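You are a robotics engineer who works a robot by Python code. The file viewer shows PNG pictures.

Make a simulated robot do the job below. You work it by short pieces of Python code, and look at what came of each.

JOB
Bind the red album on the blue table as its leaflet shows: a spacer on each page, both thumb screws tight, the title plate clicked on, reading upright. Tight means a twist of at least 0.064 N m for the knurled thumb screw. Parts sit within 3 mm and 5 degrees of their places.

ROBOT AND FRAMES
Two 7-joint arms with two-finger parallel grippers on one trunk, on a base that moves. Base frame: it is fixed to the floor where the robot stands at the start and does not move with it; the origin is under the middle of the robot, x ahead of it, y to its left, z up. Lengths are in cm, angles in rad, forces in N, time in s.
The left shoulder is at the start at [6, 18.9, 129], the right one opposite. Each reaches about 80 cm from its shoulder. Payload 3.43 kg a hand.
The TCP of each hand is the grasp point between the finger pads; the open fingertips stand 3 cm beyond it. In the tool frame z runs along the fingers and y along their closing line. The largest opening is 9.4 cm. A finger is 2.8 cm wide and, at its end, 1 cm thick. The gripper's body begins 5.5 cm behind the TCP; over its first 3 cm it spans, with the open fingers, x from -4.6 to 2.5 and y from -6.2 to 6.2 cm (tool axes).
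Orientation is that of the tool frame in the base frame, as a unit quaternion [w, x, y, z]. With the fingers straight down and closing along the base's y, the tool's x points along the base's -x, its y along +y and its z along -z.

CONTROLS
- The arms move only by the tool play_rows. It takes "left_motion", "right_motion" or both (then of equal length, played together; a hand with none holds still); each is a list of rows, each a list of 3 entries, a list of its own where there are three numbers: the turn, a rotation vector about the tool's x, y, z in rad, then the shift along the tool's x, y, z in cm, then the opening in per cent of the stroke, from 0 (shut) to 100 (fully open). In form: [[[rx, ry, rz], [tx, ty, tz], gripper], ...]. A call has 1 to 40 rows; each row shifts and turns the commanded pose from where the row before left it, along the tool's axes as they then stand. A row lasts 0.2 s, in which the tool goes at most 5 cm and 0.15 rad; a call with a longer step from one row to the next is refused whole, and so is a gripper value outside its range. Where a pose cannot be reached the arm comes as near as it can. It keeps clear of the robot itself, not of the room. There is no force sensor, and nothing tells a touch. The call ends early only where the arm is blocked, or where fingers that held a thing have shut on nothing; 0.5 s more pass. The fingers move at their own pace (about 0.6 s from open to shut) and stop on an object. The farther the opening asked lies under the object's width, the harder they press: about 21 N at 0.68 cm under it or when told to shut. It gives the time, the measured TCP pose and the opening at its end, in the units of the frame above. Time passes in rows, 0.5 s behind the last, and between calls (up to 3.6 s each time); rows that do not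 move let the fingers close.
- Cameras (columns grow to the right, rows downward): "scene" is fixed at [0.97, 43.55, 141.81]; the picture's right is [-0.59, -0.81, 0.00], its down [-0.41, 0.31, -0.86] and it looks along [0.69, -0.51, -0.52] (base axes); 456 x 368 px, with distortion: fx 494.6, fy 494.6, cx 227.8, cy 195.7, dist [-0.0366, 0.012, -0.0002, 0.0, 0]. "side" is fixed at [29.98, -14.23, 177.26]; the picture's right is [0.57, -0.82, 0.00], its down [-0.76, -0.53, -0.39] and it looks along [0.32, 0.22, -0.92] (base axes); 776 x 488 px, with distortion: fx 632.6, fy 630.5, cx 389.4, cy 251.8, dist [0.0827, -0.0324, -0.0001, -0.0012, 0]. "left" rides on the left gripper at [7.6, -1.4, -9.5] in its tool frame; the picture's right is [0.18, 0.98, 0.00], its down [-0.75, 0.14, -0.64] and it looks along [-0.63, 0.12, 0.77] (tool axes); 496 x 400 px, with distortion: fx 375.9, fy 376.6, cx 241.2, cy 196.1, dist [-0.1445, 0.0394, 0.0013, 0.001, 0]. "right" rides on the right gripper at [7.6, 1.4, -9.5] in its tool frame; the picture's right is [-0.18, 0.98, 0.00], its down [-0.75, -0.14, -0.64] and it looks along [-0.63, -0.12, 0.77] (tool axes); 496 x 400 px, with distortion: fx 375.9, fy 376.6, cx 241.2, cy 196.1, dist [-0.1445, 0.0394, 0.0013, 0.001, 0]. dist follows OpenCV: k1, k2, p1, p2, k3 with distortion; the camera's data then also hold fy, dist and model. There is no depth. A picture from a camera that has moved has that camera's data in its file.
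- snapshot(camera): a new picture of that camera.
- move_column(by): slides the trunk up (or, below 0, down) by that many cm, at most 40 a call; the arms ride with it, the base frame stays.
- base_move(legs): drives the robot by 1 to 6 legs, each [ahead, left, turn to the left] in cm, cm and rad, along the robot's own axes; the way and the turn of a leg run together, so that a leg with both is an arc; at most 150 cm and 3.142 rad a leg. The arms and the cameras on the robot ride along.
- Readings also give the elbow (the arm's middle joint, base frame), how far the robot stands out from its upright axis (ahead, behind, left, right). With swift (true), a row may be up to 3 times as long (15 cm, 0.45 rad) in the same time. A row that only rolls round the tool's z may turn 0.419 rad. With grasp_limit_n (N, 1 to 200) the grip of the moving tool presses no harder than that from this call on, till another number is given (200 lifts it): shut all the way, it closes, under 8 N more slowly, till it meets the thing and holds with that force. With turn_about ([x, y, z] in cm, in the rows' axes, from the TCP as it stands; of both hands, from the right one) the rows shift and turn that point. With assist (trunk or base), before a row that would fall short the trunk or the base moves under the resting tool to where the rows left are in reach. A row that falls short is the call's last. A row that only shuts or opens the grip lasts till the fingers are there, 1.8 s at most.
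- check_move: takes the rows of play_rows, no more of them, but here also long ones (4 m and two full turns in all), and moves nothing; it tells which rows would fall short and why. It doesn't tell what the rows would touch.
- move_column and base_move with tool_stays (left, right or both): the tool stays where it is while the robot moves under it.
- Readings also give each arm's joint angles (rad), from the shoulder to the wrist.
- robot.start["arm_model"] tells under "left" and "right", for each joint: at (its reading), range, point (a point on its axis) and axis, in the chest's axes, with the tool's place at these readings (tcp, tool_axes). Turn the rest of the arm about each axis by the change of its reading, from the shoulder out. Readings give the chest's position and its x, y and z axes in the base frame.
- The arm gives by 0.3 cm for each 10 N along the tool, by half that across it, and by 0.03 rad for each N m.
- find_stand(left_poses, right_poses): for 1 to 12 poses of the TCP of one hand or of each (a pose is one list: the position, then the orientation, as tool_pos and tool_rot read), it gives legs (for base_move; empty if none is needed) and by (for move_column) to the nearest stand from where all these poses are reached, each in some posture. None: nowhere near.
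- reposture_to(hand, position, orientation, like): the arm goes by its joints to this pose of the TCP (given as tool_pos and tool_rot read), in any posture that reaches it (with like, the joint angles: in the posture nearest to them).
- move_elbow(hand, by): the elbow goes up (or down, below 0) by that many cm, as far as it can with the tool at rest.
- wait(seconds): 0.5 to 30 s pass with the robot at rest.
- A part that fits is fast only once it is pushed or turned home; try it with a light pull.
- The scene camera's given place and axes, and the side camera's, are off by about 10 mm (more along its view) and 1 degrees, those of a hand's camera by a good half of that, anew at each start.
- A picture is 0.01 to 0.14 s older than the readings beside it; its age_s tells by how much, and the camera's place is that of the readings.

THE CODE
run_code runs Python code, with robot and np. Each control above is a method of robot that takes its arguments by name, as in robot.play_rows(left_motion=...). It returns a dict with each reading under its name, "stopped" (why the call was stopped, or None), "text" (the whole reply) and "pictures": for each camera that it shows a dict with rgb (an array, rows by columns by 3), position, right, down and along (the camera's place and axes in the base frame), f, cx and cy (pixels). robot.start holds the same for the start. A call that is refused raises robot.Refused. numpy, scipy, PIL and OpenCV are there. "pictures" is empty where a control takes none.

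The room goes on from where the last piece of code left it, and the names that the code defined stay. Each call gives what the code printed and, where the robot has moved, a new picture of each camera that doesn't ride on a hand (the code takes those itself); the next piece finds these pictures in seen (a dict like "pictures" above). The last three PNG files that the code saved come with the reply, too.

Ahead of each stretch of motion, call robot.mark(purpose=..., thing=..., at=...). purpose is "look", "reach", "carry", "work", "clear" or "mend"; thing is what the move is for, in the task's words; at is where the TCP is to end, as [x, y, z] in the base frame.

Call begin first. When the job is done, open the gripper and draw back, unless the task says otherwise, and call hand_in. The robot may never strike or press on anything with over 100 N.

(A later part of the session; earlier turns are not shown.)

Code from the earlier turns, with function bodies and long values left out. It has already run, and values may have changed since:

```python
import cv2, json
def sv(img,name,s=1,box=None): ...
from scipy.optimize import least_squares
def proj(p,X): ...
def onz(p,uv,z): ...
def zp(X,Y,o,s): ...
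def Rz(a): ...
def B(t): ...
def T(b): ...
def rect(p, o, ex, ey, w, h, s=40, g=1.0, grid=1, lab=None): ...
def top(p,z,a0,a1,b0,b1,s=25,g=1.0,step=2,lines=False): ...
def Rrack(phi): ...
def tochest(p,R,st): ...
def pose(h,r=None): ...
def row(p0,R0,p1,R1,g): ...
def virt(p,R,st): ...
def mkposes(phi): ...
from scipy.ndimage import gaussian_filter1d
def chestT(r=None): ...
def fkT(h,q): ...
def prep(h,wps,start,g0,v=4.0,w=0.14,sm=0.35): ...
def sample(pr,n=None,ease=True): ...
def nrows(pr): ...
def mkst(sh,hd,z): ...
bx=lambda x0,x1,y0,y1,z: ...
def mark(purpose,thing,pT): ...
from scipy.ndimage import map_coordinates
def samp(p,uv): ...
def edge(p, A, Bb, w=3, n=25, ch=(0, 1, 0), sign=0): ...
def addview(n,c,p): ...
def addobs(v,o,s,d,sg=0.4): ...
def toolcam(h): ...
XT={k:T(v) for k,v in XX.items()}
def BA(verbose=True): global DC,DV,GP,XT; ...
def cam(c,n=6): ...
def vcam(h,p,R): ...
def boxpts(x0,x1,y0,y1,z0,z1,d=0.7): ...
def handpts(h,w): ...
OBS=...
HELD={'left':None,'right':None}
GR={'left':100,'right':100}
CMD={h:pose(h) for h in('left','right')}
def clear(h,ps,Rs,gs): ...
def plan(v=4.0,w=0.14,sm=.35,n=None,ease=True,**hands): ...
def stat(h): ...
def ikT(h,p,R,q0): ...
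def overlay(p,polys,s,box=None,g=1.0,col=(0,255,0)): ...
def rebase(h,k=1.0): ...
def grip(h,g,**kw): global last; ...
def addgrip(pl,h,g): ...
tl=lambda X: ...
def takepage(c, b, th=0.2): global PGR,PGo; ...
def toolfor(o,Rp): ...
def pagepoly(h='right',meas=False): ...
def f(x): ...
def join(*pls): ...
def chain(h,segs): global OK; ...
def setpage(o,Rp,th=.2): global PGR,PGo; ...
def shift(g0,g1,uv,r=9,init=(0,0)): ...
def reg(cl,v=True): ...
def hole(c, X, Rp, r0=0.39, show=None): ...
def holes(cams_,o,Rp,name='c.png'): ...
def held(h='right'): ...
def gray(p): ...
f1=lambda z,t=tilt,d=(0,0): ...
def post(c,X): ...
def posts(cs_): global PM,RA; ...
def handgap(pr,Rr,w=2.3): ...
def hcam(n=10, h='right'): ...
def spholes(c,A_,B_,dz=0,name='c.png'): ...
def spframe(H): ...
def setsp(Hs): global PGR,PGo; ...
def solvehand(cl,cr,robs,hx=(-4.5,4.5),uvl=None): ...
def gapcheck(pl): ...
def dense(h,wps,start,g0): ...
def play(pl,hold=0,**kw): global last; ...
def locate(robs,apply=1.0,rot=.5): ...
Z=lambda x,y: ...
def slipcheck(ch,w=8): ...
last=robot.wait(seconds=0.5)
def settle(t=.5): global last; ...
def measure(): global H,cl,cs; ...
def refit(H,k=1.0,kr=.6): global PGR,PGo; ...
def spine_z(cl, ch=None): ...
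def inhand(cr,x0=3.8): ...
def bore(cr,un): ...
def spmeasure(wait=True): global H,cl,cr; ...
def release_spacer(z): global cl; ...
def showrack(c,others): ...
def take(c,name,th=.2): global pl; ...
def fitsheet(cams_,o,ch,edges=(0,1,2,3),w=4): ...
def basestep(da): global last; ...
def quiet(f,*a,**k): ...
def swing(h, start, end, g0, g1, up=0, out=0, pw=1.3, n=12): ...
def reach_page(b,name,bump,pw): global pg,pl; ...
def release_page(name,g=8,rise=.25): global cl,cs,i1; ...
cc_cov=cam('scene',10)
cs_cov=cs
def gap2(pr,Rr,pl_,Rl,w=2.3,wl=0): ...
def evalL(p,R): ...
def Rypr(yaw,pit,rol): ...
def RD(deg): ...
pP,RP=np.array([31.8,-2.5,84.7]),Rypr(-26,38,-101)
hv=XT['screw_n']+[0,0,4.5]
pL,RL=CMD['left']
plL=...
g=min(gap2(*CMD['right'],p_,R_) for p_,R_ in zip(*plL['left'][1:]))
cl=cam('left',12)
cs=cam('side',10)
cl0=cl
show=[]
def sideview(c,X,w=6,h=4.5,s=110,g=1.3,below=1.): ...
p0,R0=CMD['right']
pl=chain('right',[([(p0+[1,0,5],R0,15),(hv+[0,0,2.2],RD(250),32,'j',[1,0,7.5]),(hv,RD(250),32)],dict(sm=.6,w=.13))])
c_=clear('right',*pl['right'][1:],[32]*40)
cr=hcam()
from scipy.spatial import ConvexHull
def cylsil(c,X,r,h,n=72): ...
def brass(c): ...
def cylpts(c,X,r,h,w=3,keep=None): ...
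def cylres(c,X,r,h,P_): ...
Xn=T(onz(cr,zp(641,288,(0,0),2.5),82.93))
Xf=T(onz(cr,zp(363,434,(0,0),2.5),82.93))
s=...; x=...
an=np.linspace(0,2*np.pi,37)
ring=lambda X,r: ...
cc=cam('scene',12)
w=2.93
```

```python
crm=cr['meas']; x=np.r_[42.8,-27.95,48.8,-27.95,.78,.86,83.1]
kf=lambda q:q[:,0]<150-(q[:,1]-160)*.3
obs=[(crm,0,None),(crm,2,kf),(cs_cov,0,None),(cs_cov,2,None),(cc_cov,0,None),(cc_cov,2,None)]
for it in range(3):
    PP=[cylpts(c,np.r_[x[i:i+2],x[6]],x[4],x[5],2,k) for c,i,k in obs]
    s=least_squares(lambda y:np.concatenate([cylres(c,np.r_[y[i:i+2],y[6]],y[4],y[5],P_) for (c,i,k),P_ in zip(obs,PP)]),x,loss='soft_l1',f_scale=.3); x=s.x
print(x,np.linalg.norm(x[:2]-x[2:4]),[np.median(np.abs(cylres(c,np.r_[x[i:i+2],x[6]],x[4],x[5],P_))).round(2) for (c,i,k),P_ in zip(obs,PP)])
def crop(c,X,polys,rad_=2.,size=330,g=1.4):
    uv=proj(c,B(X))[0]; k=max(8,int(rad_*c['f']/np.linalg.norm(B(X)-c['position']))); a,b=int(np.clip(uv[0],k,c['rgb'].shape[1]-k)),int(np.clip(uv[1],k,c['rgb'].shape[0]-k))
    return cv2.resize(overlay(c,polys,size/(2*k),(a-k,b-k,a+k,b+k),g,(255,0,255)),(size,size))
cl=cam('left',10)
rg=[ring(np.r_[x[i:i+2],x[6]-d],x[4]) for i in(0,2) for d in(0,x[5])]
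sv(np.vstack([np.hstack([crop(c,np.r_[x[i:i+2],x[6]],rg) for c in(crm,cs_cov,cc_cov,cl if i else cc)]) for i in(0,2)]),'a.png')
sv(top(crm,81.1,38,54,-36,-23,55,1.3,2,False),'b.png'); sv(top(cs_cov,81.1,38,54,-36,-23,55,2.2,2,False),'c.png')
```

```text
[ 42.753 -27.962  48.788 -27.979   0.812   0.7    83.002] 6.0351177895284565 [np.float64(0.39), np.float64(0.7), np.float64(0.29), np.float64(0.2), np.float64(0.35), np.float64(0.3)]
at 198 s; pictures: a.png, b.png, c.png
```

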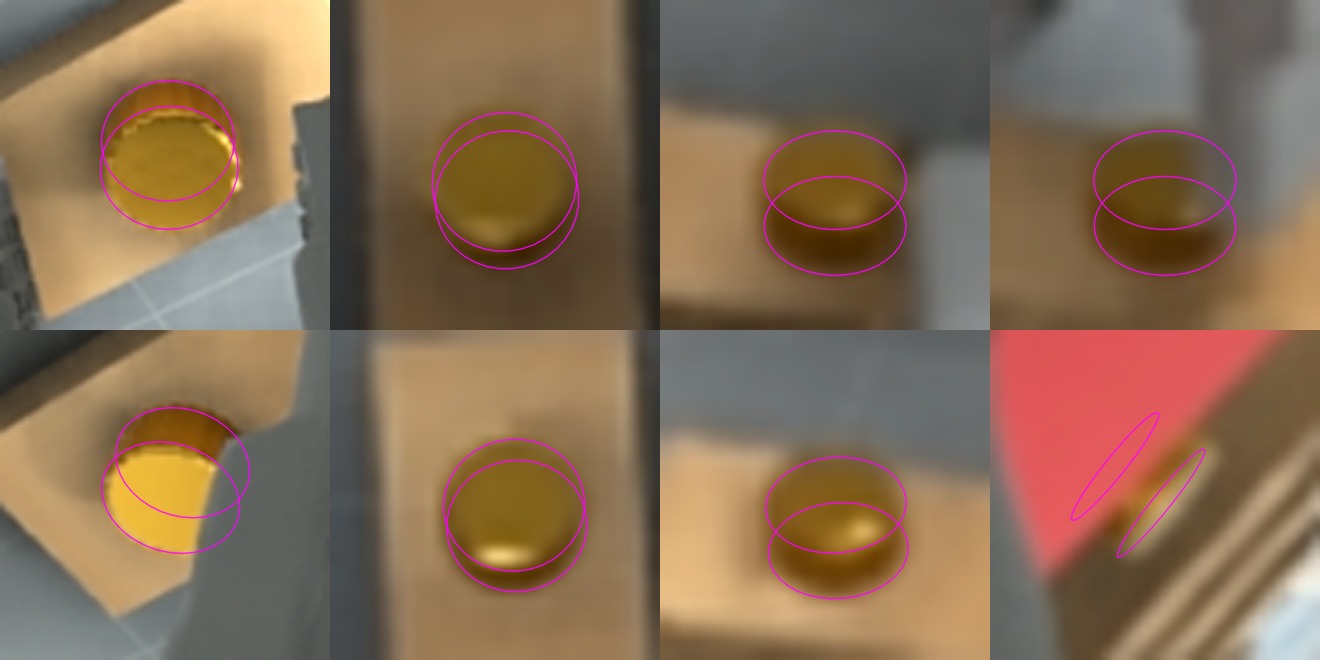

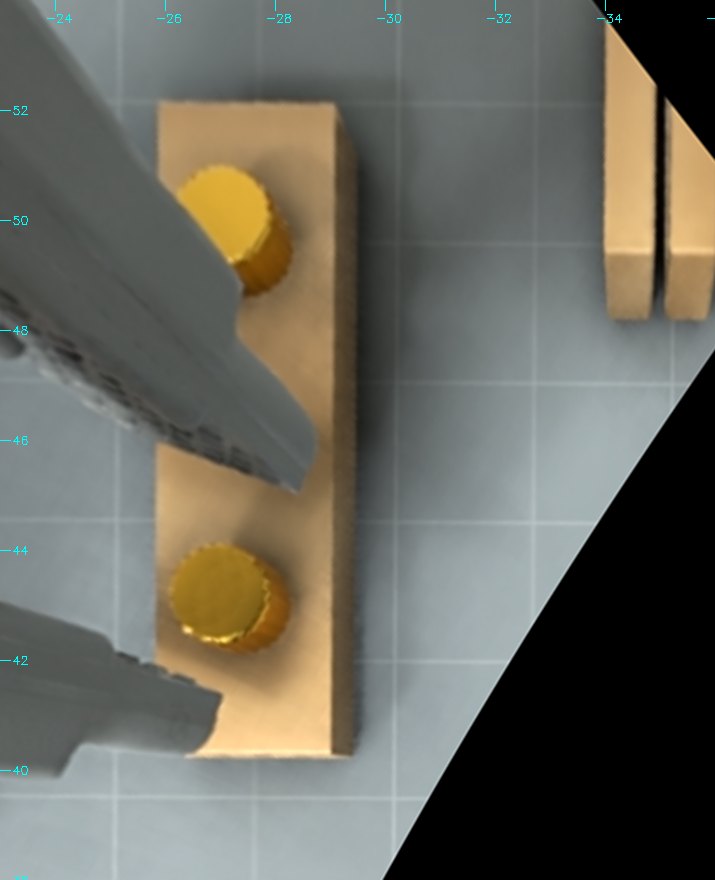

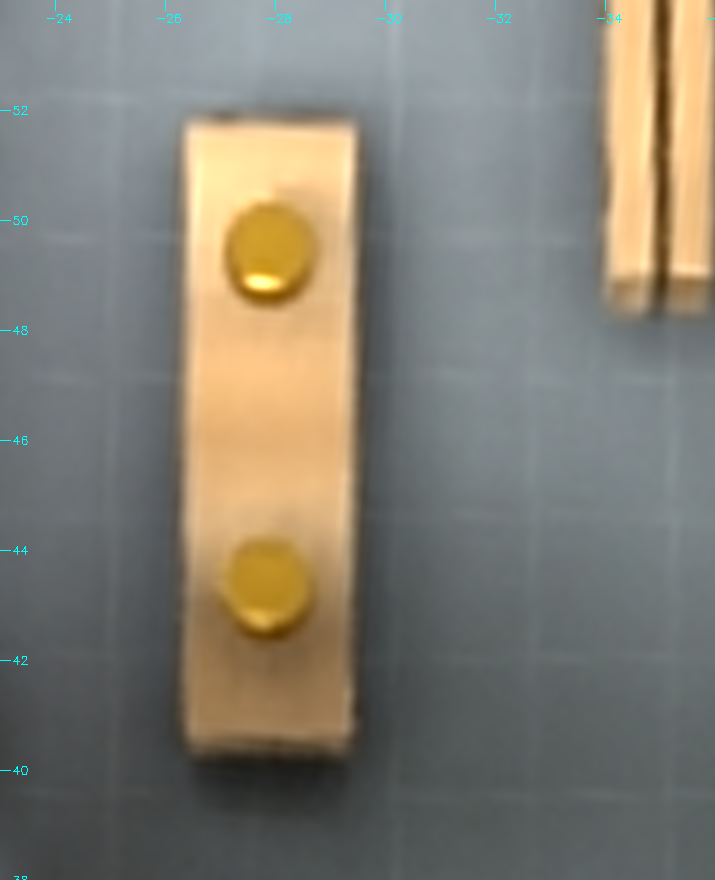

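```python
def headfit(c,X,r=.78,h=.87,free_z=False,keep=None):
    X=np.array(X,float)
    for it in range(3):
        P_=cylpts(c,X,r,h,3,keep); n=3 if free_z else 2
        s=least_squares(lambda y:cylres(c,np.r_[y,X[n:]],r,h,P_),X[:n],loss='soft_l1',f_scale=.3); X[:n]=s.x
    return X,np.median(np.abs(s.fun))
XT['screw_n']=np.array([42.78,-27.96,83.05]); XT['screw_f']=np.array([48.78,-27.97,83.05])
Xs,e=headfit(cr,XT['screw_n']); print(Xs,e)
OBS['holder']=(40.2,51.5,-29.6,-26.3,80,82.2); OBS['screw_f']=(47.95,49.6,-28.8,-27.15,80,83.1)
pg=Xs+[0,0,2.35]; Rg=RD(250)
pl=chain('right',[([(pg,Rg,26)],dict(n=3))]); assert OK; play(pl)
cr1=hcam(); X1,e=headfit(cr1,Xs); print(X1,e,(X1-pg)@Rg); X2,e=headfit(cr1,Xs,free_z=True); print(X2,e,(X2-pg)@Rg)
sv(crop(cr1,X1,[ring(X1,.78),ring(X1-[0,0,.87],.78)],3,800),'a.png')
cc=cam('scene',12); p,R=CMD['right']; w=last['right_grip_width']
sv(overlay(cc,[tl([[-1.33,sg*w/2,0],[-1.33,sg*w/2,3],[1.33,sg*w/2,3],[1.33,sg*w/2,0]]) for sg in(1,-1)],12,(185,265,260,325),1.8,(255,0,255)),'b.png')
```

```text
[ 42.685 -28.001  83.05 ] 0.49179171035186187
right 3 rows; near: {('holder', 'fing'): (0.2, 3), ('table', 'fing'): (1.35, 3)}
every row is in reach
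right at [ 42.738 -27.847  85.39 ] err [ 0.053  0.154 -0.01 ] roterr [-0.     0.    -0.007] grip 2.42 q [0.339, 0.796, 0.459, 1.773, -0.014, 0.115, -0.829] chest z 119.74
[ 42.736 -27.942  83.05 ] 0.8933725727546857 [-0.073 -0.028  2.35 ]
[ 42.814 -27.783  82.79 ] 0.511076663769785 [-0.249 -0.047  2.61 ]
at 199 s; pictures: scene, side, a.png, b.png
```

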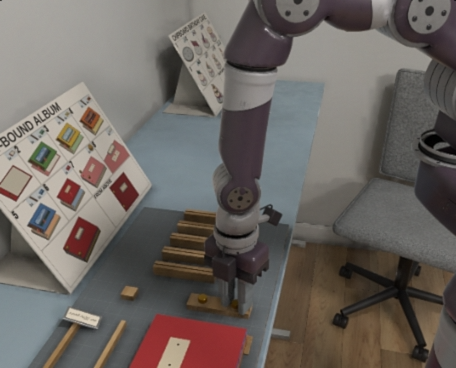

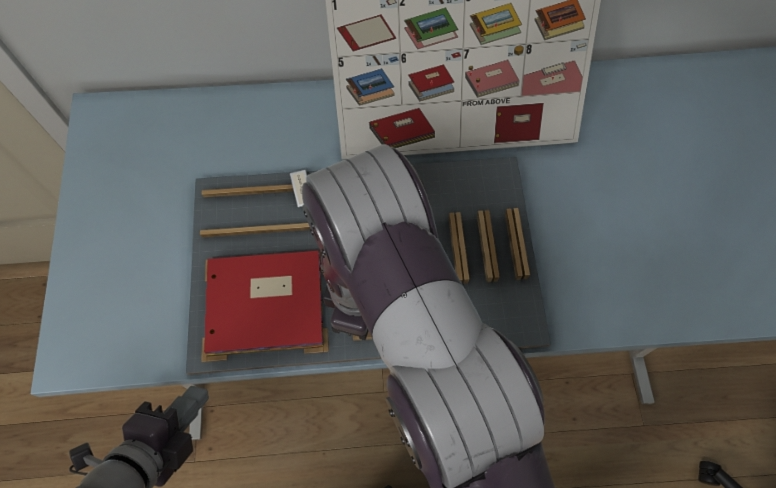

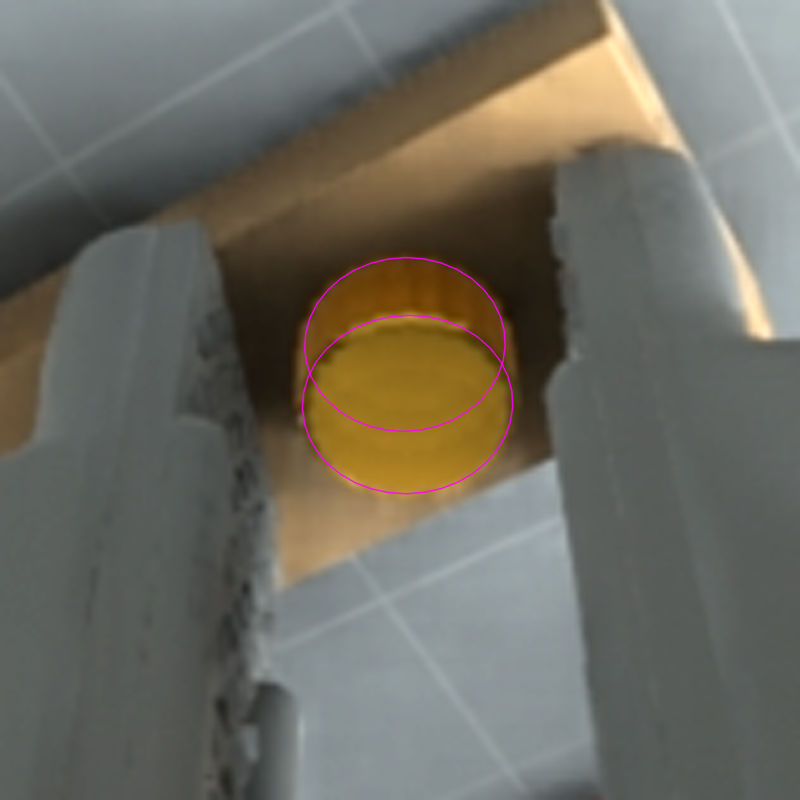

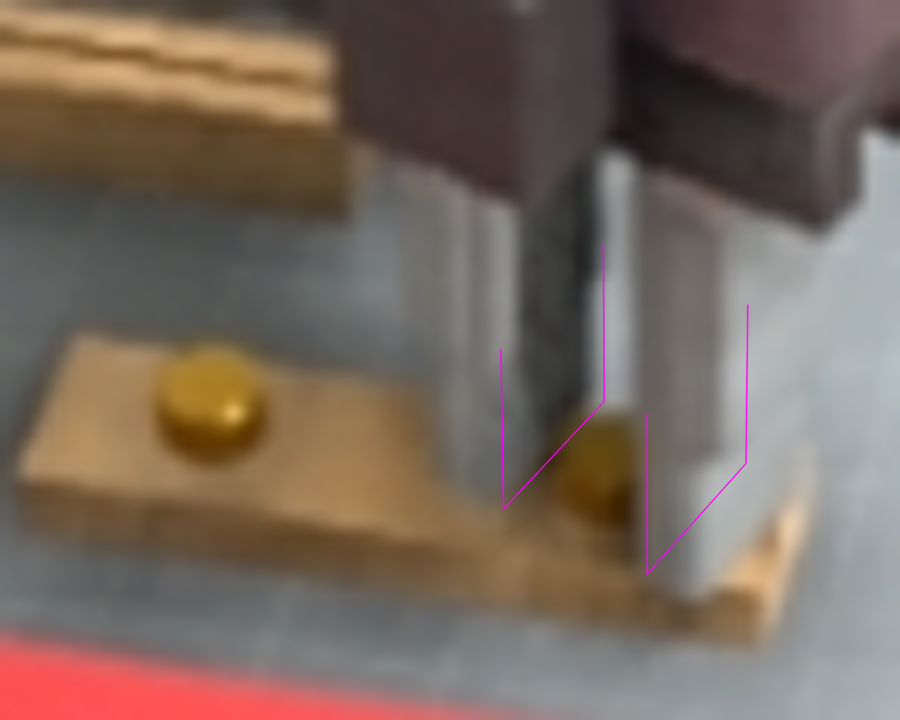

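```python
pg=pg+Rg@[-.05,0,0]
pl=chain('right',[([(pg,Rg,22)],dict(n=1))]); assert OK; play(addgrip(pl,'right',0)); assert 1.3<last['right_grip_width']<1.7
cr2=hcam(); X1,e=headfit(cr2,X1,.8,.8); print(X1,e,(X1-pg)@Rg)
mark('carry','thumb screw',XT['post_n']+[0,0,4])
pl=chain('right',[([(pg+[0,0,3.2],Rg,0)],dict(n=4))]); assert OK; play(pl)
cr3=hcam(); cl=cam('left',12); cc=cam('scene',12); p,R=CMD['right']; X3=X1+[0,0,3.2]
sv(np.hstack([crop(cr2,X1,[],3,600),crop(cr3,X3,[],3,600)]),'a.png')
sv(np.hstack([sideview(cl,X3,6,6,100,1.5,3.5),sideview(cc,X3,6,6,100,1.8,3.5)]),'b.png')
```

```text
right 1 rows; near: {('table', 'fing'): (1.35, 1), ('holder', 'fing'): (0.2, 1)}
every row is in reach
right at [ 42.831 -28.001  85.35 ] err [ 0.129 -0.047 -0.05 ] roterr [-0.001 -0.002 -0.007] grip 1.47 q [0.34, 0.794, 0.461, 1.773, -0.017, 0.108, -0.827] chest z 119.74
[ 42.82  -27.897  83.05 ] 0.9965544864832623 [-0.093 -0.091  2.35 ]
right 4 rows; near: {('table', 'fing'): (1.63, 1), ('holder', 'fing'): (0.48, 1)}
every row is in reach
right at [ 42.774 -27.993  88.61 ] err [ 0.072 -0.039  0.01 ] roterr [ 0.001 -0.002 -0.006] grip 1.47 q [0.339, 0.7, 0.443, 1.834, -0.014, 0.159, -0.831] chest z 119.74
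at 201 s; pictures: scene, side, a.png, b.png
```

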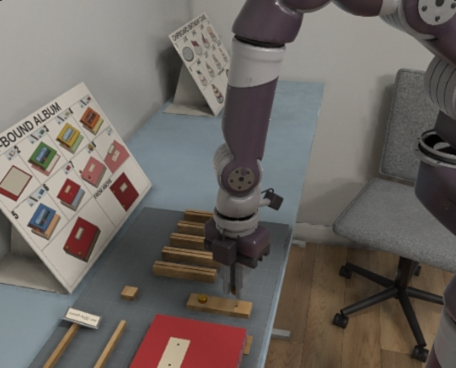

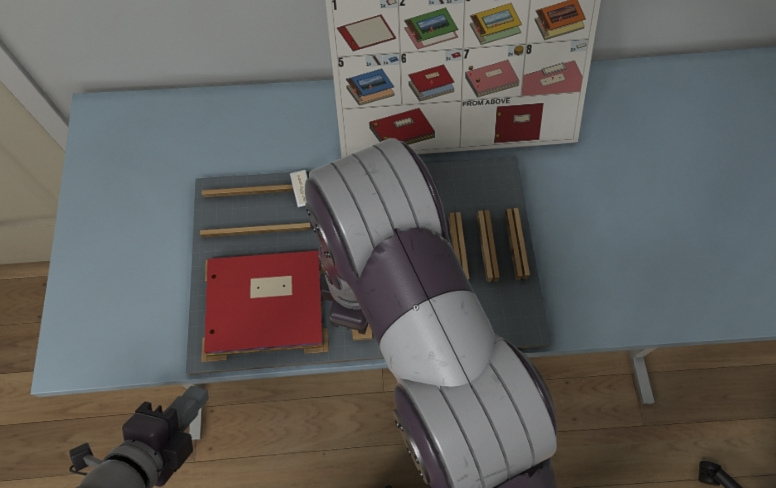

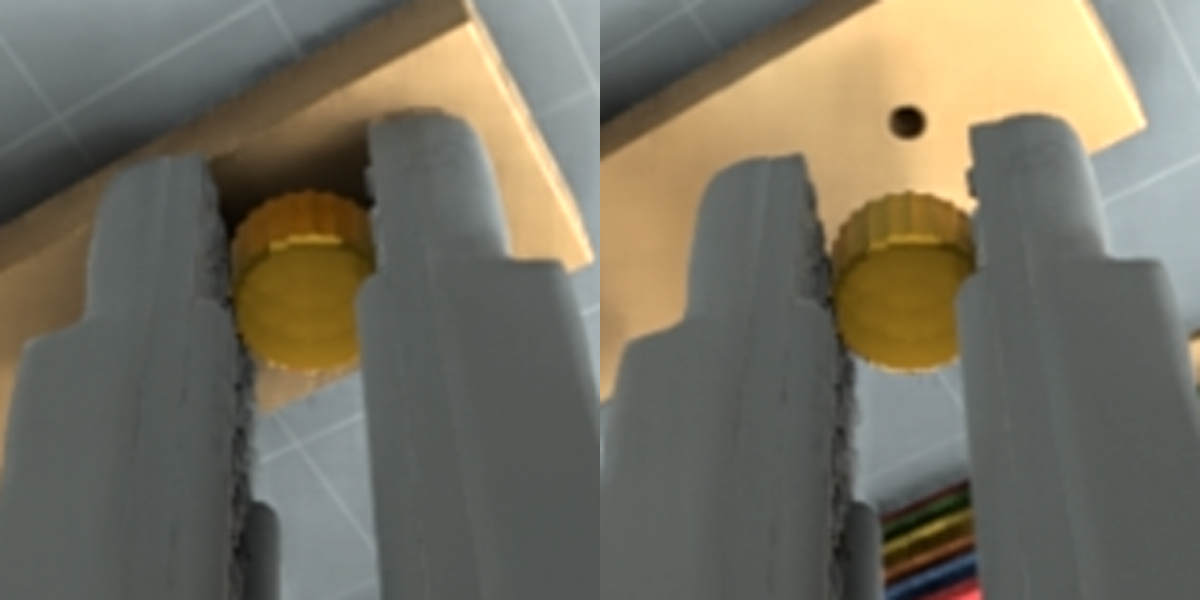

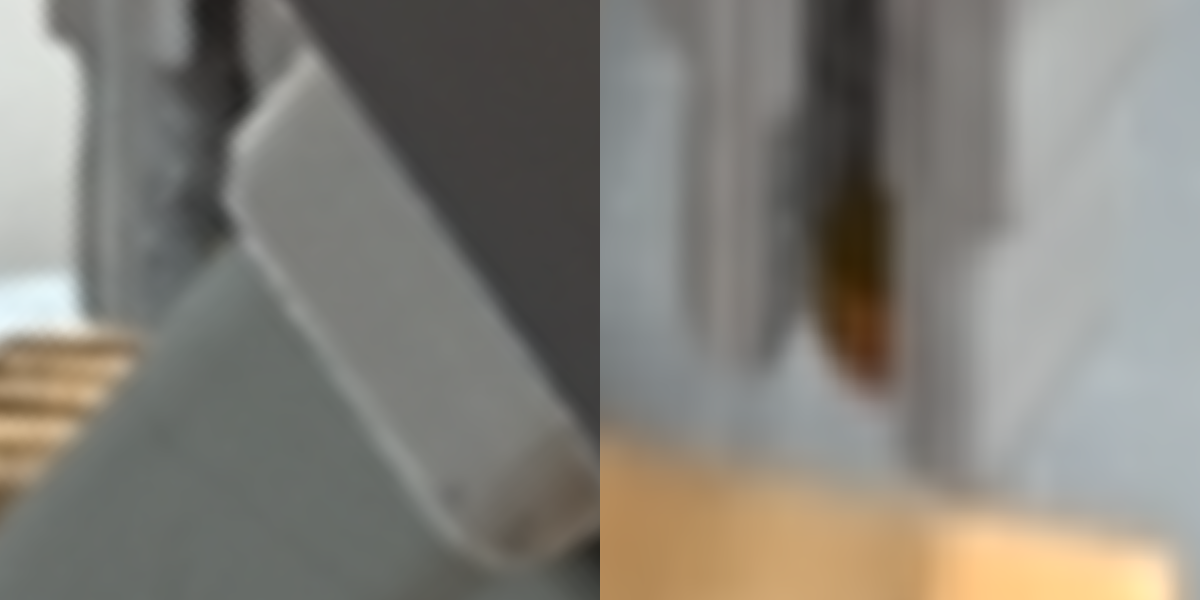

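```python
HELD['right']=boxpts(-.3,.3,-.3,.3,3,4.3,.3)
p0,R0=CMD['right']; ph=XT['post_n']+[0,0,5.55]
pl=chain('right',[([((p0+ph)/2+[1.5,0,1.6],RD(310),0),(ph+[0,0,.5],RD(370),0),(ph,RD(370),0)],dict(sm=.4,w=.14))]); assert OK; assert gapcheck(pl)>2
play(pl); settle()
cr=hcam(); cl=cam('left',12)
sv(overlay(cr,[XT['post_n'],XT['post_f'],XT['peg_l'],XT['peg_r']],2.5,None,1.2,(255,0,255)),'a.png')
sv(sideview(cl,XT['post_n'],7,6,130,1.4,1.),'b.png')
```

```text
right 17 rows; near: {('holder', 'held'): (2.16, 1), ('album', 'held'): (1.25, 17)}
every row is in reach
gap to left hand 6.752434946851205
right at [42.774 -5.288 89.31 ] err [-0.057 -0.012  0.04 ] roterr [-0.003 -0.005 -0.005] grip 1.47 q [-0.124, 0.995, 0.227, 1.335, -0.01, 0.579, -2.47] chest z 119.75
at 206 s; pictures: scene, side, a.png, b.png
```

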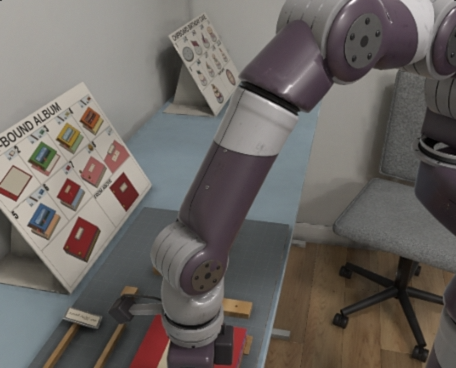

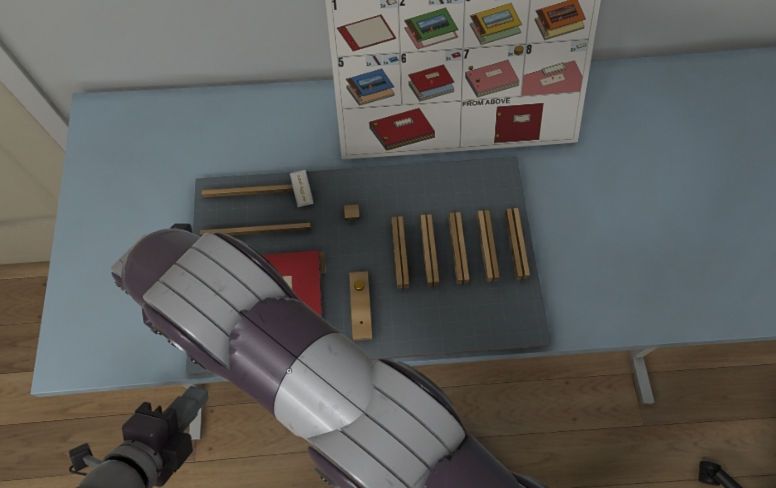

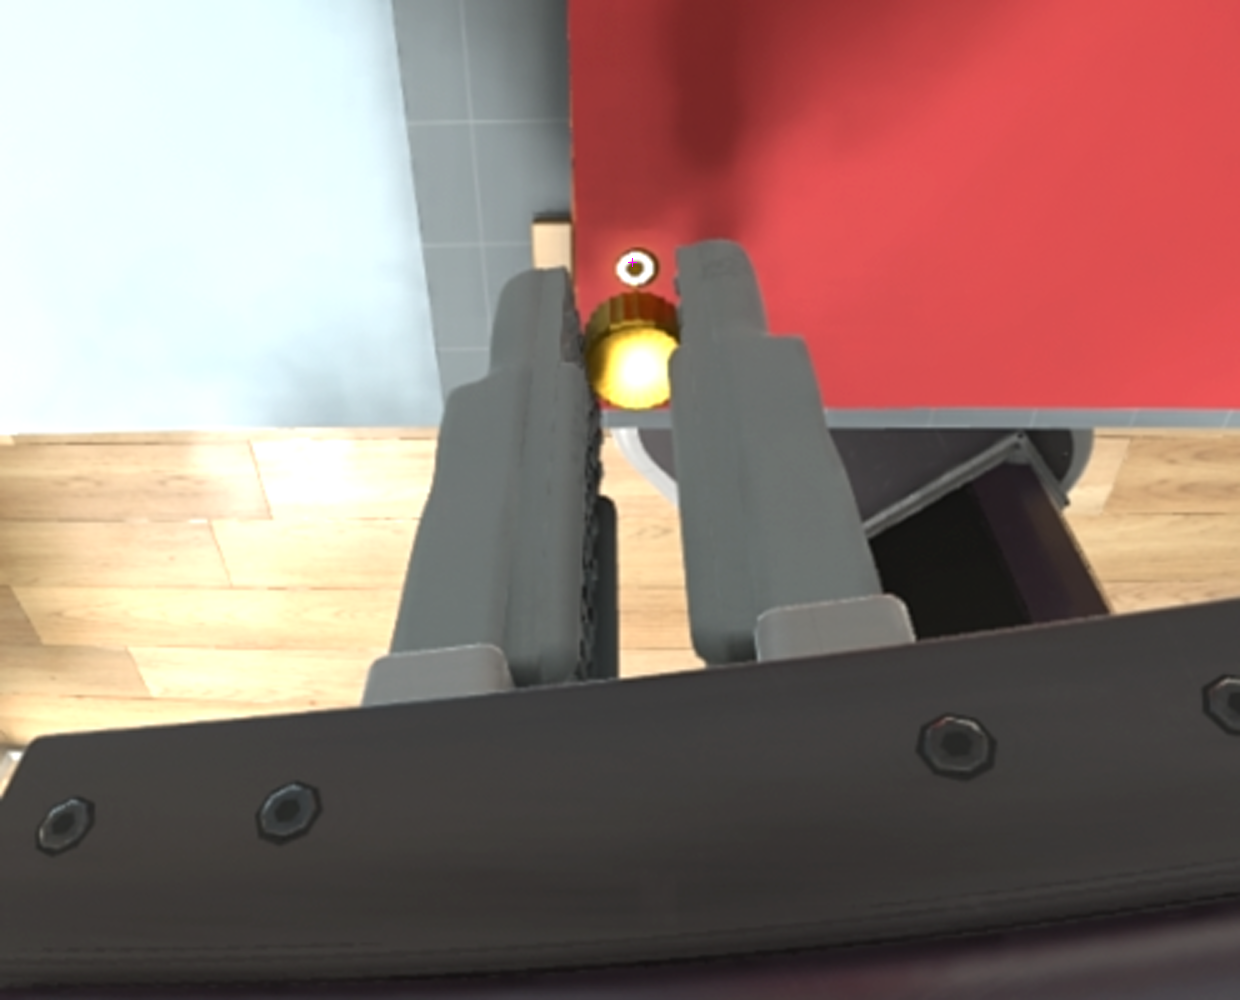

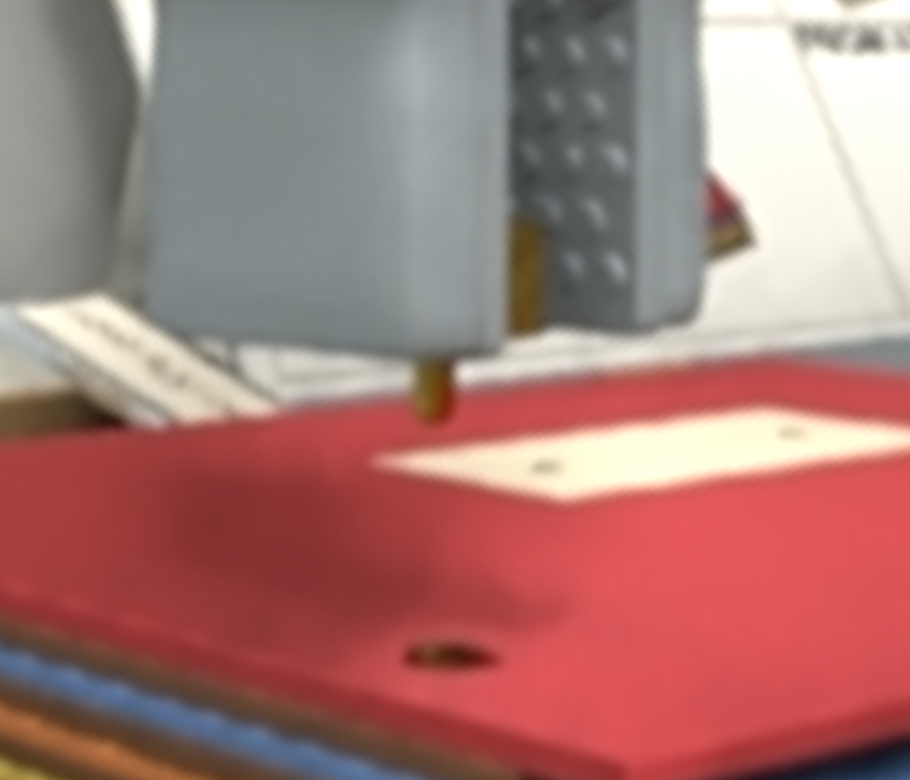

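```python
def lframe(c,X):
    d=np.array(X)-T(c['position']); ex=np.array([d[1],-d[0],0]); return ex/np.linalg.norm(ex)
def lpatch(c,X,w,z0,z1,s=100):
    ex=lframe(c,X); xs=np.arange(-w,w,1/s); zs=np.arange(z1,z0,-1/s); G=np.array(X)+xs[None,:,None]*ex+zs[:,None,None]*np.array([0,0,1.])
    uv=proj(c,B(G.reshape(-1,3))).reshape(len(zs),len(xs),2).astype(np.float32)
    return cv2.remap(c['fl'].astype(np.float32),uv[...,0],uv[...,1],cv2.INTER_CUBIC),xs,zs
def lhole(c,X):
    I,xs,zs=lpatch(c,X,.7,-.3,.22); d=np.clip(np.median(I[...,0])-I[...,0],0,None); d[d<.3*d.max()]=0
    return (d.sum(0)@xs)/d.sum(),(d.sum(1)@zs)/d.sum()
def ltip(c,X,h):
    I,xs,zs=lpatch(c,X,.6,h-.45,h+.6); m=np.clip((I[...,1]-I[...,2])/(I[...,1]+I[...,2]+10)-.08,0,None)
    m[m<.35*m.max()]=0; pz=m.sum(1); return (m.sum(0)@xs)/m.sum(),zs[np.nonzero(pz>.4*pz.max())[0].max()]
def blob(c,uv,k,f):
    x,y=np.round(uv).astype(int); I=f(c['fl'][y-k:y+k+1,x-k:x+k+1].astype(float)); I=np.clip(I-.5*(I.max()+np.median(I)),0,None)
    return np.array([x-k+(I.sum(0)@np.arange(2*k+1))/I.sum(),y-k+(I.sum(1)@np.arange(2*k+1))/I.sum()])
P=XT['post_n']; p,R=CMD['right']; ex=lframe(cl,P)
lh=lhole(cl,P); lt=ltip(cl,P,1.75); print('left: hole',lh,'tip',lt,'ex',ex,'earlier hole',lhole(cl0,P))
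up=blob(cr,zp(635.5,267.5,(0,0),2.5),10,lambda I:I[...,1]); show=[]; uh=hole(cr,T(onz(cr,up,83.77)),np.eye(3),.37,show)[0]
zpst=p[2]-5.5; Pp=T(onz(cr,up,zpst)); Ph=T(onz(cr,uh,zpst)); print('post in cmd',Pp,'hole',Ph)
for zt in(2.14,):
    p3,R3=pg+[0,0,3.2],Rg
    Xh,e=headfit(cr3,p3+R3@[0,0,zt],.8,.85); S_t=(Xh-p3)@R3; print('head in tool',S_t,e); Xh=p+R@S_t; d=Pp-Xh; print('move',d,'along ex',d@ex,'left says',lh[0]+(Pp-Ph)@ex-lt[0])
sv(np.hstack(show+[crop(cr,Xh,[ring(Xh,.8),ring(Xh-[0,0,.85],.8),Pp],2.2)]),'a.png')
```

```text
left: hole (np.float64(-0.06585062979361159), np.float64(-0.041234193910233946)) tip (np.float64(-0.15287313511729192), np.float64(1.8000000000000118)) ex [-0.651 -0.759  0.   ] earlier hole (np.float64(-0.028137711883383133), np.float64(-0.05461164804629415))
post in cmd [42.743 -5.32  83.77 ] hole [42.732 -5.315 83.77 ]
head in tool [ 0.008 -0.02   2.14 ] 0.7115105648550184
move [-0.093 -0.064 -3.36 ] along ex 0.10920607645738438 left says 0.08417434449935347
at 206 s; pictures: a.png
```

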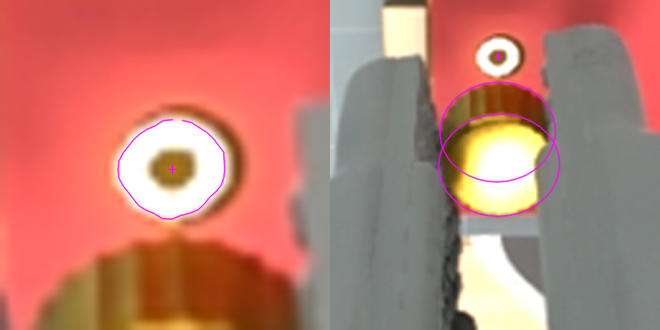

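```python
p1=p+[-.07,-.05,-1.62]
pl=chain('right',[([(p1,R,0)],dict(n=3))]); assert OK; play(pl)
cl=cam('left',12); cr4=hcam(); print(lhole(cl,P)); sv(sideview(cl,P,5,3,200,1.6,.8),'b.png')
# cover's edges in the right picture, to follow the hand's drift
def coveredges(c,z):
    u1,_=edge(c,[44,-4.2,z],[48,-4.2,z],4,25,(1,-1,0)); u2,_=edge(c,[39.72,-10,z],[39.72,-16,z],4,25,(1,-1,0))
    return np.array([np.median([T(onz(c,u,z))[0] for u in u2]),np.median([T(onz(c,u,z))[1] for u in u1])])
print(coveredges(cr,83.77),coveredges(cr4,83.77))
```

```text
right 3 rows; near: {('album', 'fing'): (0.93, 3), ('album', 'held'): (-0.37, 3), ('table', 'held'): (2.3, 3)}
every row is in reach
right at [42.752 -5.348 87.46 ] err [-0.01  -0.021 -0.19 ] roterr [-0.003 -0.005 -0.007] grip 1.47 q [-0.124, 1.035, 0.236, 1.312, -0.012, 0.555, -2.468] chest z 119.75
(np.float64(-0.14448687902768845), np.float64(0.041799109320079075))
[39.708 -4.264] [39.679 -4.246]
at 207 s; pictures: scene, side, b.png
```

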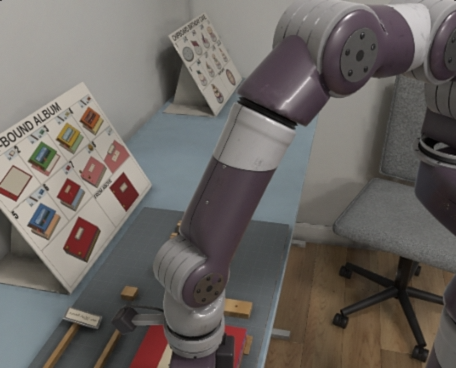

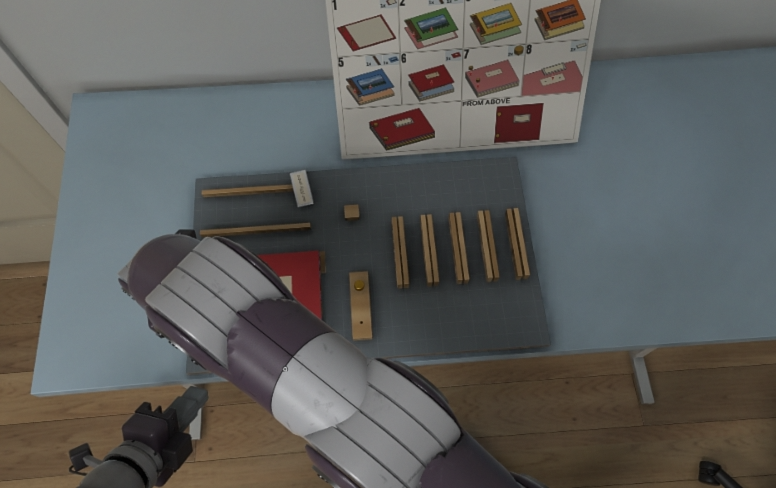

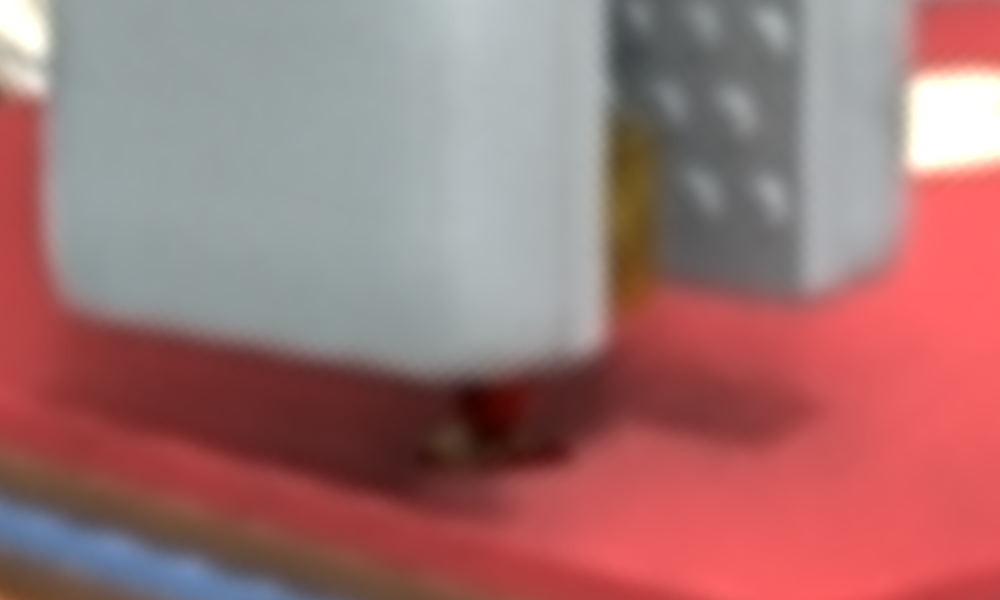

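```python
cl_a=cl; p,R=CMD['right']
def turn(ang,dz=0,step=.4,g=None,d=(0,0),**kw):
    # roll about the tool's axis (clockwise from above if > 0), sinking by dz on the way
    p,R=CMD['right']; g=GR['right'] if g is None else g; n=int(np.ceil(abs(ang)/step)); u=np.linspace(0,1,n+1)
    ps=np.array([p+t*np.array([d[0],d[1],-dz]) for t in u]); Rs=np.array([R@Rz(ang*t) for t in u])
    return {'right':([row(ps[i],Rs[i],ps[i+1],Rs[i+1],g) for i in range(n)],ps,Rs)}
print('sweep',gapcheck(turn(5.4,.7)))
mark('work','thumb screw',p-[0,0,.7]); pl=turn(.42,.25,.14,d=(.01,.02)); play(pl)
cl=cam('left',12); cr=hcam(); sv(np.vstack([sideview(c,P,5,2.4,200,1.8,.6) for c in(cl_a,cl)]),'b.png'); p,R=CMD['right']; sv(crop(cr,p+R@S_t,[],3,600,1.1),'a.png')
```

```text
gap to left hand 3.1586965580911257
sweep 3.1586965580911257
right at [42.848 -5.246 87.5  ] err [0.077 0.061 0.1  ] roterr [-0.007 -0.001 -0.001] grip 1.47 q [-0.124, 1.044, 0.236, 1.295, -0.009, 0.569, -2.053] chest z 119.75
at 208 s; pictures: scene, side, b.png, a.png
```

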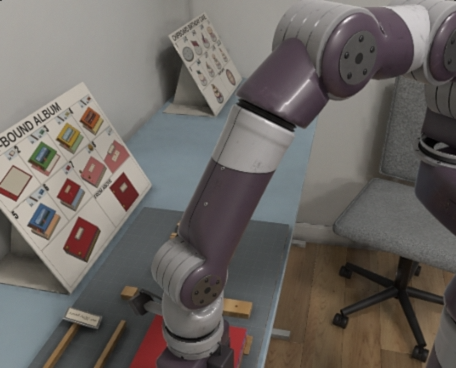

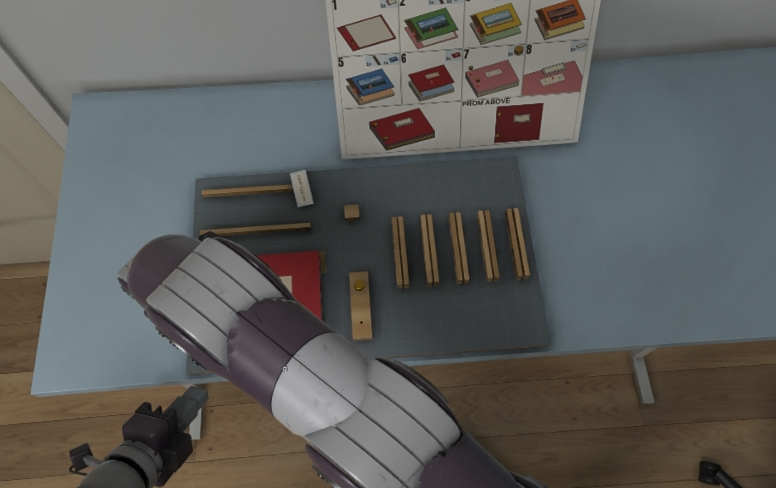

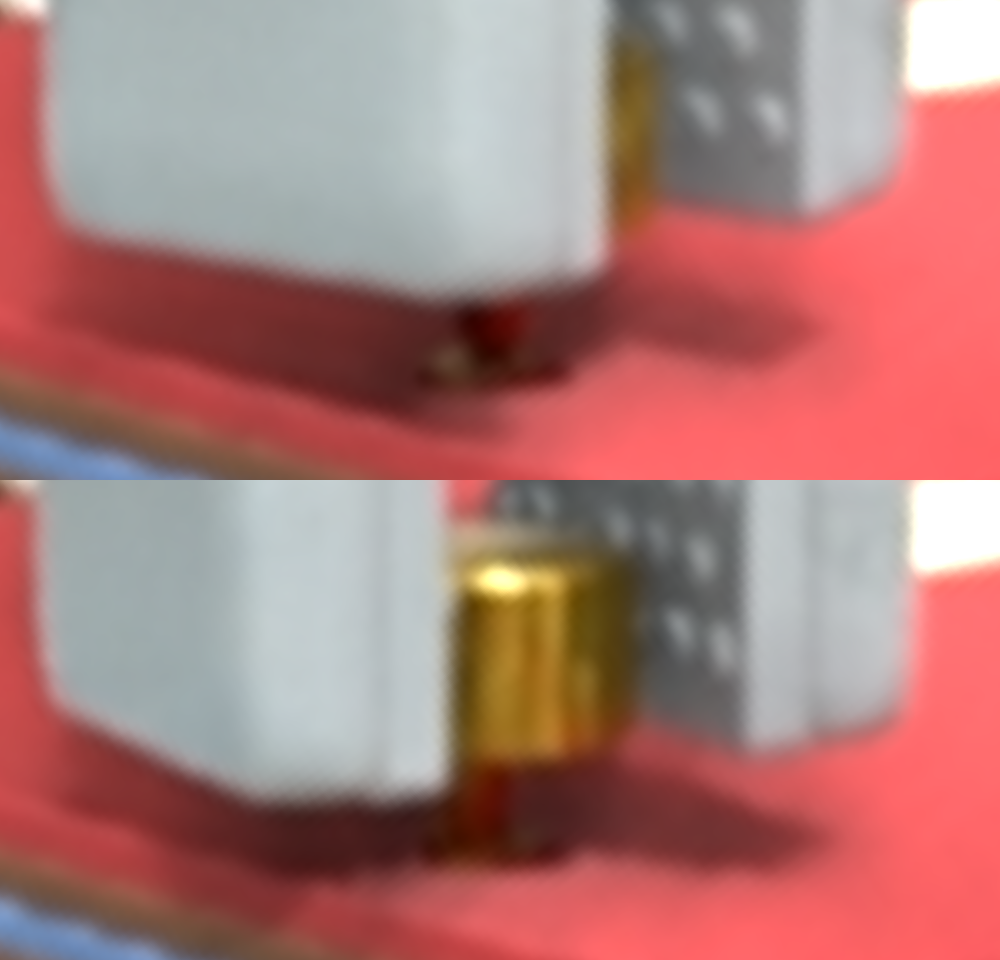

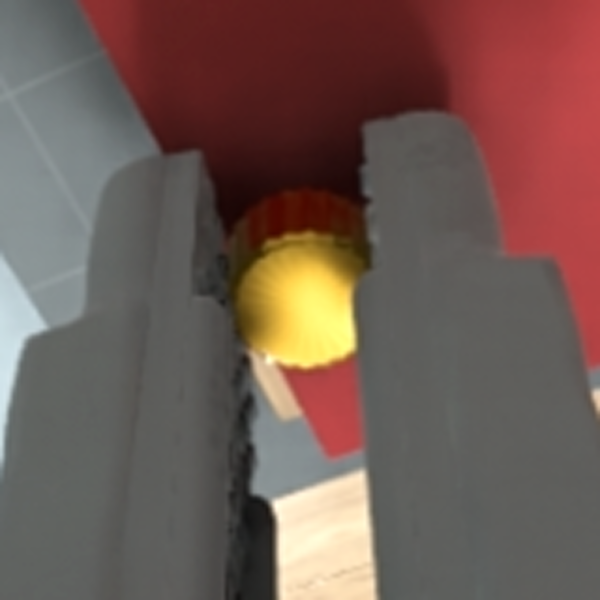

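```python
cl_b=cl; cr_b=cr
pl=turn(np.pi,.15,.33)
try: play(pl)
except robot.Refused as e: print('refused',e)
cl=cam('left',12); cr=hcam(); sv(np.vstack([sideview(c,P,5,2.4,200,1.8,.6) for c in(cl_b,cl)]),'b.png'); p,R=CMD['right']; sv(np.hstack([overlay(c,[],6,(205,90,305,190),1.3) for c in(cr_b,cr)]),'a.png')
```

```text
right at [42.87 -5.25 87.13] err [ 0.098  0.056 -0.12 ] roterr [-0.002  0.001 -0.003] grip 1.46 q [-0.12, 1.033, 0.276, 1.262, -0.003, 0.571, 1.082] chest z 119.75
at 210 s; pictures: scene, side, b.png, a.png
```

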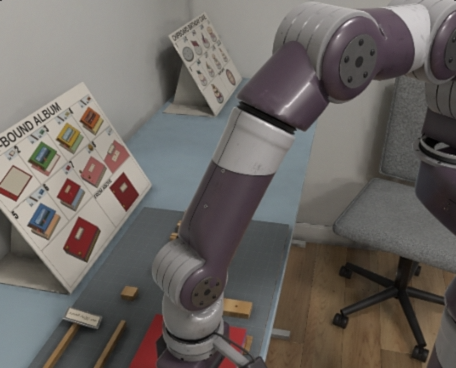

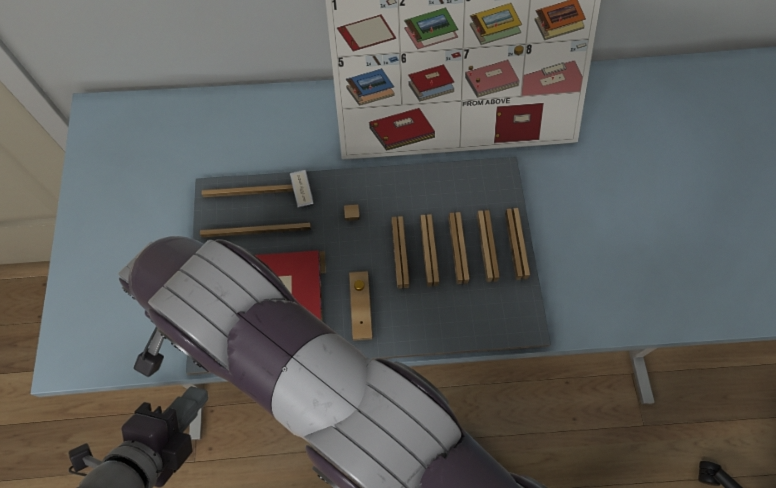

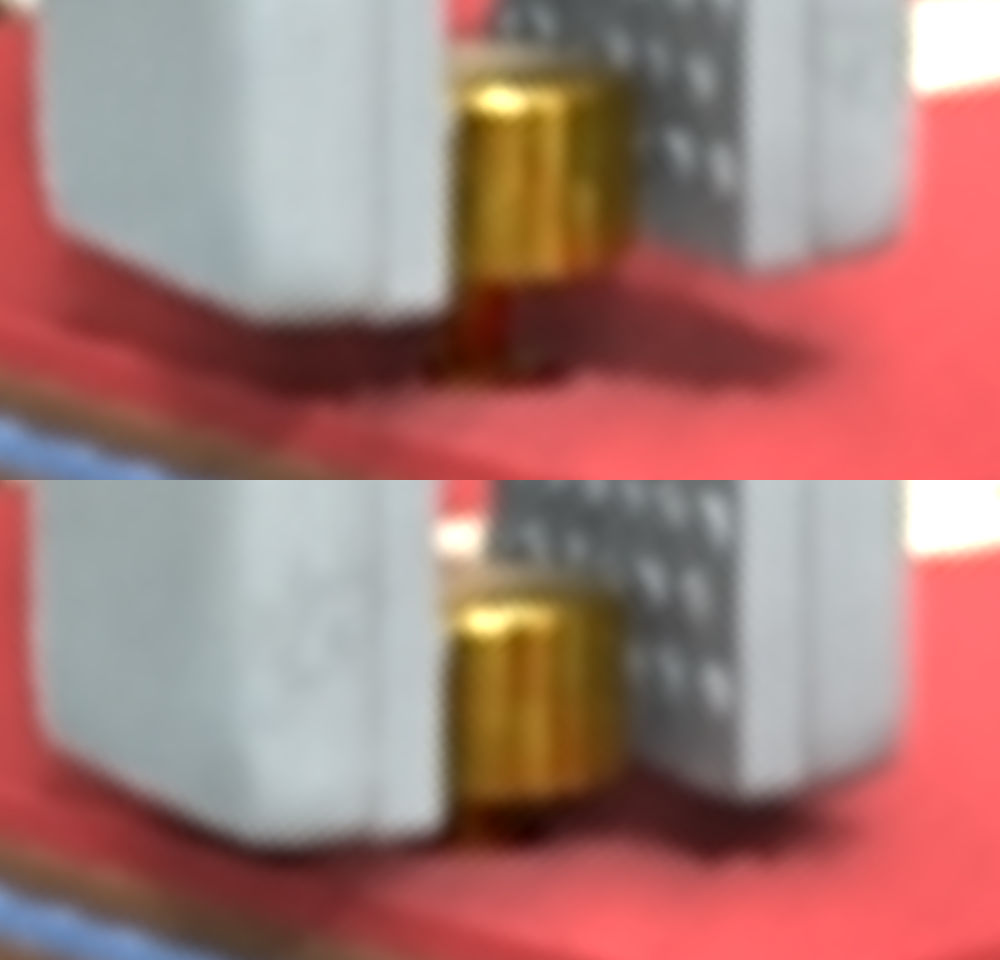

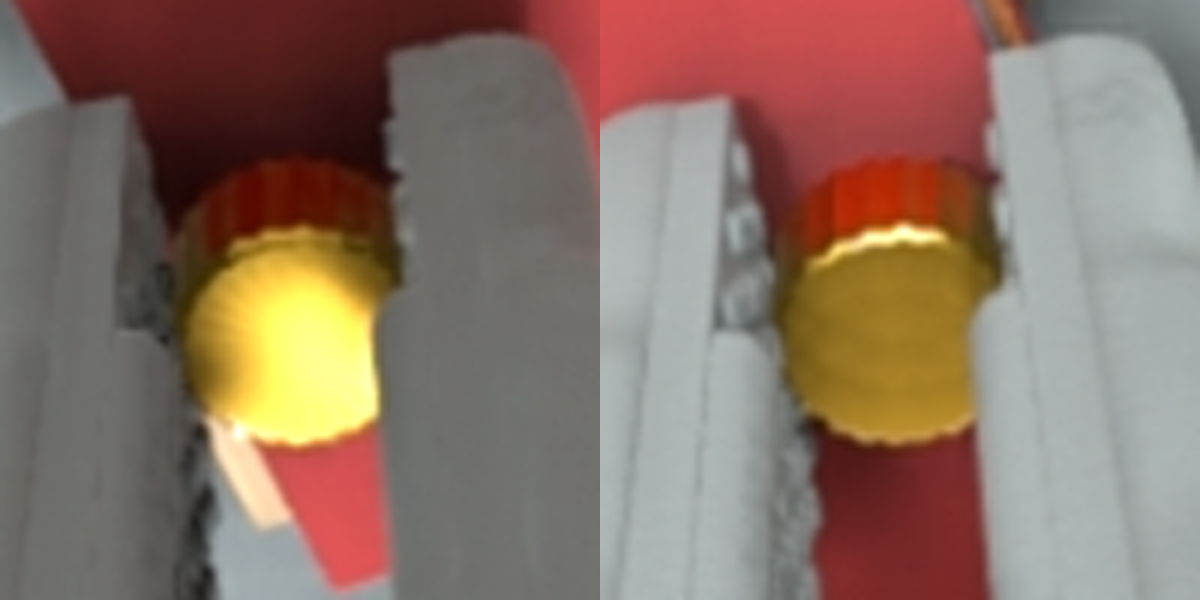

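```python
cl_c=cl; cr_c=cr
def lookscrew(prev=None,P_=None):
    global cl,cr
    o=(cl,cr); cl=cam('left',12); cr=hcam(); P_=P if P_ is None else P_
    a=np.vstack([sideview(c,P_,5,2.4,160,1.8,.6) for c in(o[0],cl)]); b=np.vstack([cv2.resize(overlay(c,[],6,(215,100,295,180),1.3),(384,384)) for c in(o[1],cr)])
    sv(np.hstack([a,b]),'a.png'); print('heading',np.degrees(np.arctan2(CMD['right'][1][1,0],CMD['right'][1][0,0])),'cmd',CMD['right'][0])
play(turn(1.8,.24,.31)); lookscrew()
```

```text
right at [42.912 -5.246 87.11 ] err [0.141 0.06  0.1  ] roterr [-0.     0.002 -0.001] grip 1.46 q [-0.12, 1.023, 0.297, 1.25, 0.002, 0.571, 2.876] chest z 119.75
heading 62.80336948095726 cmd [42.772 -5.307 87.01 ]
at 212 s; pictures: scene, side, a.png
```

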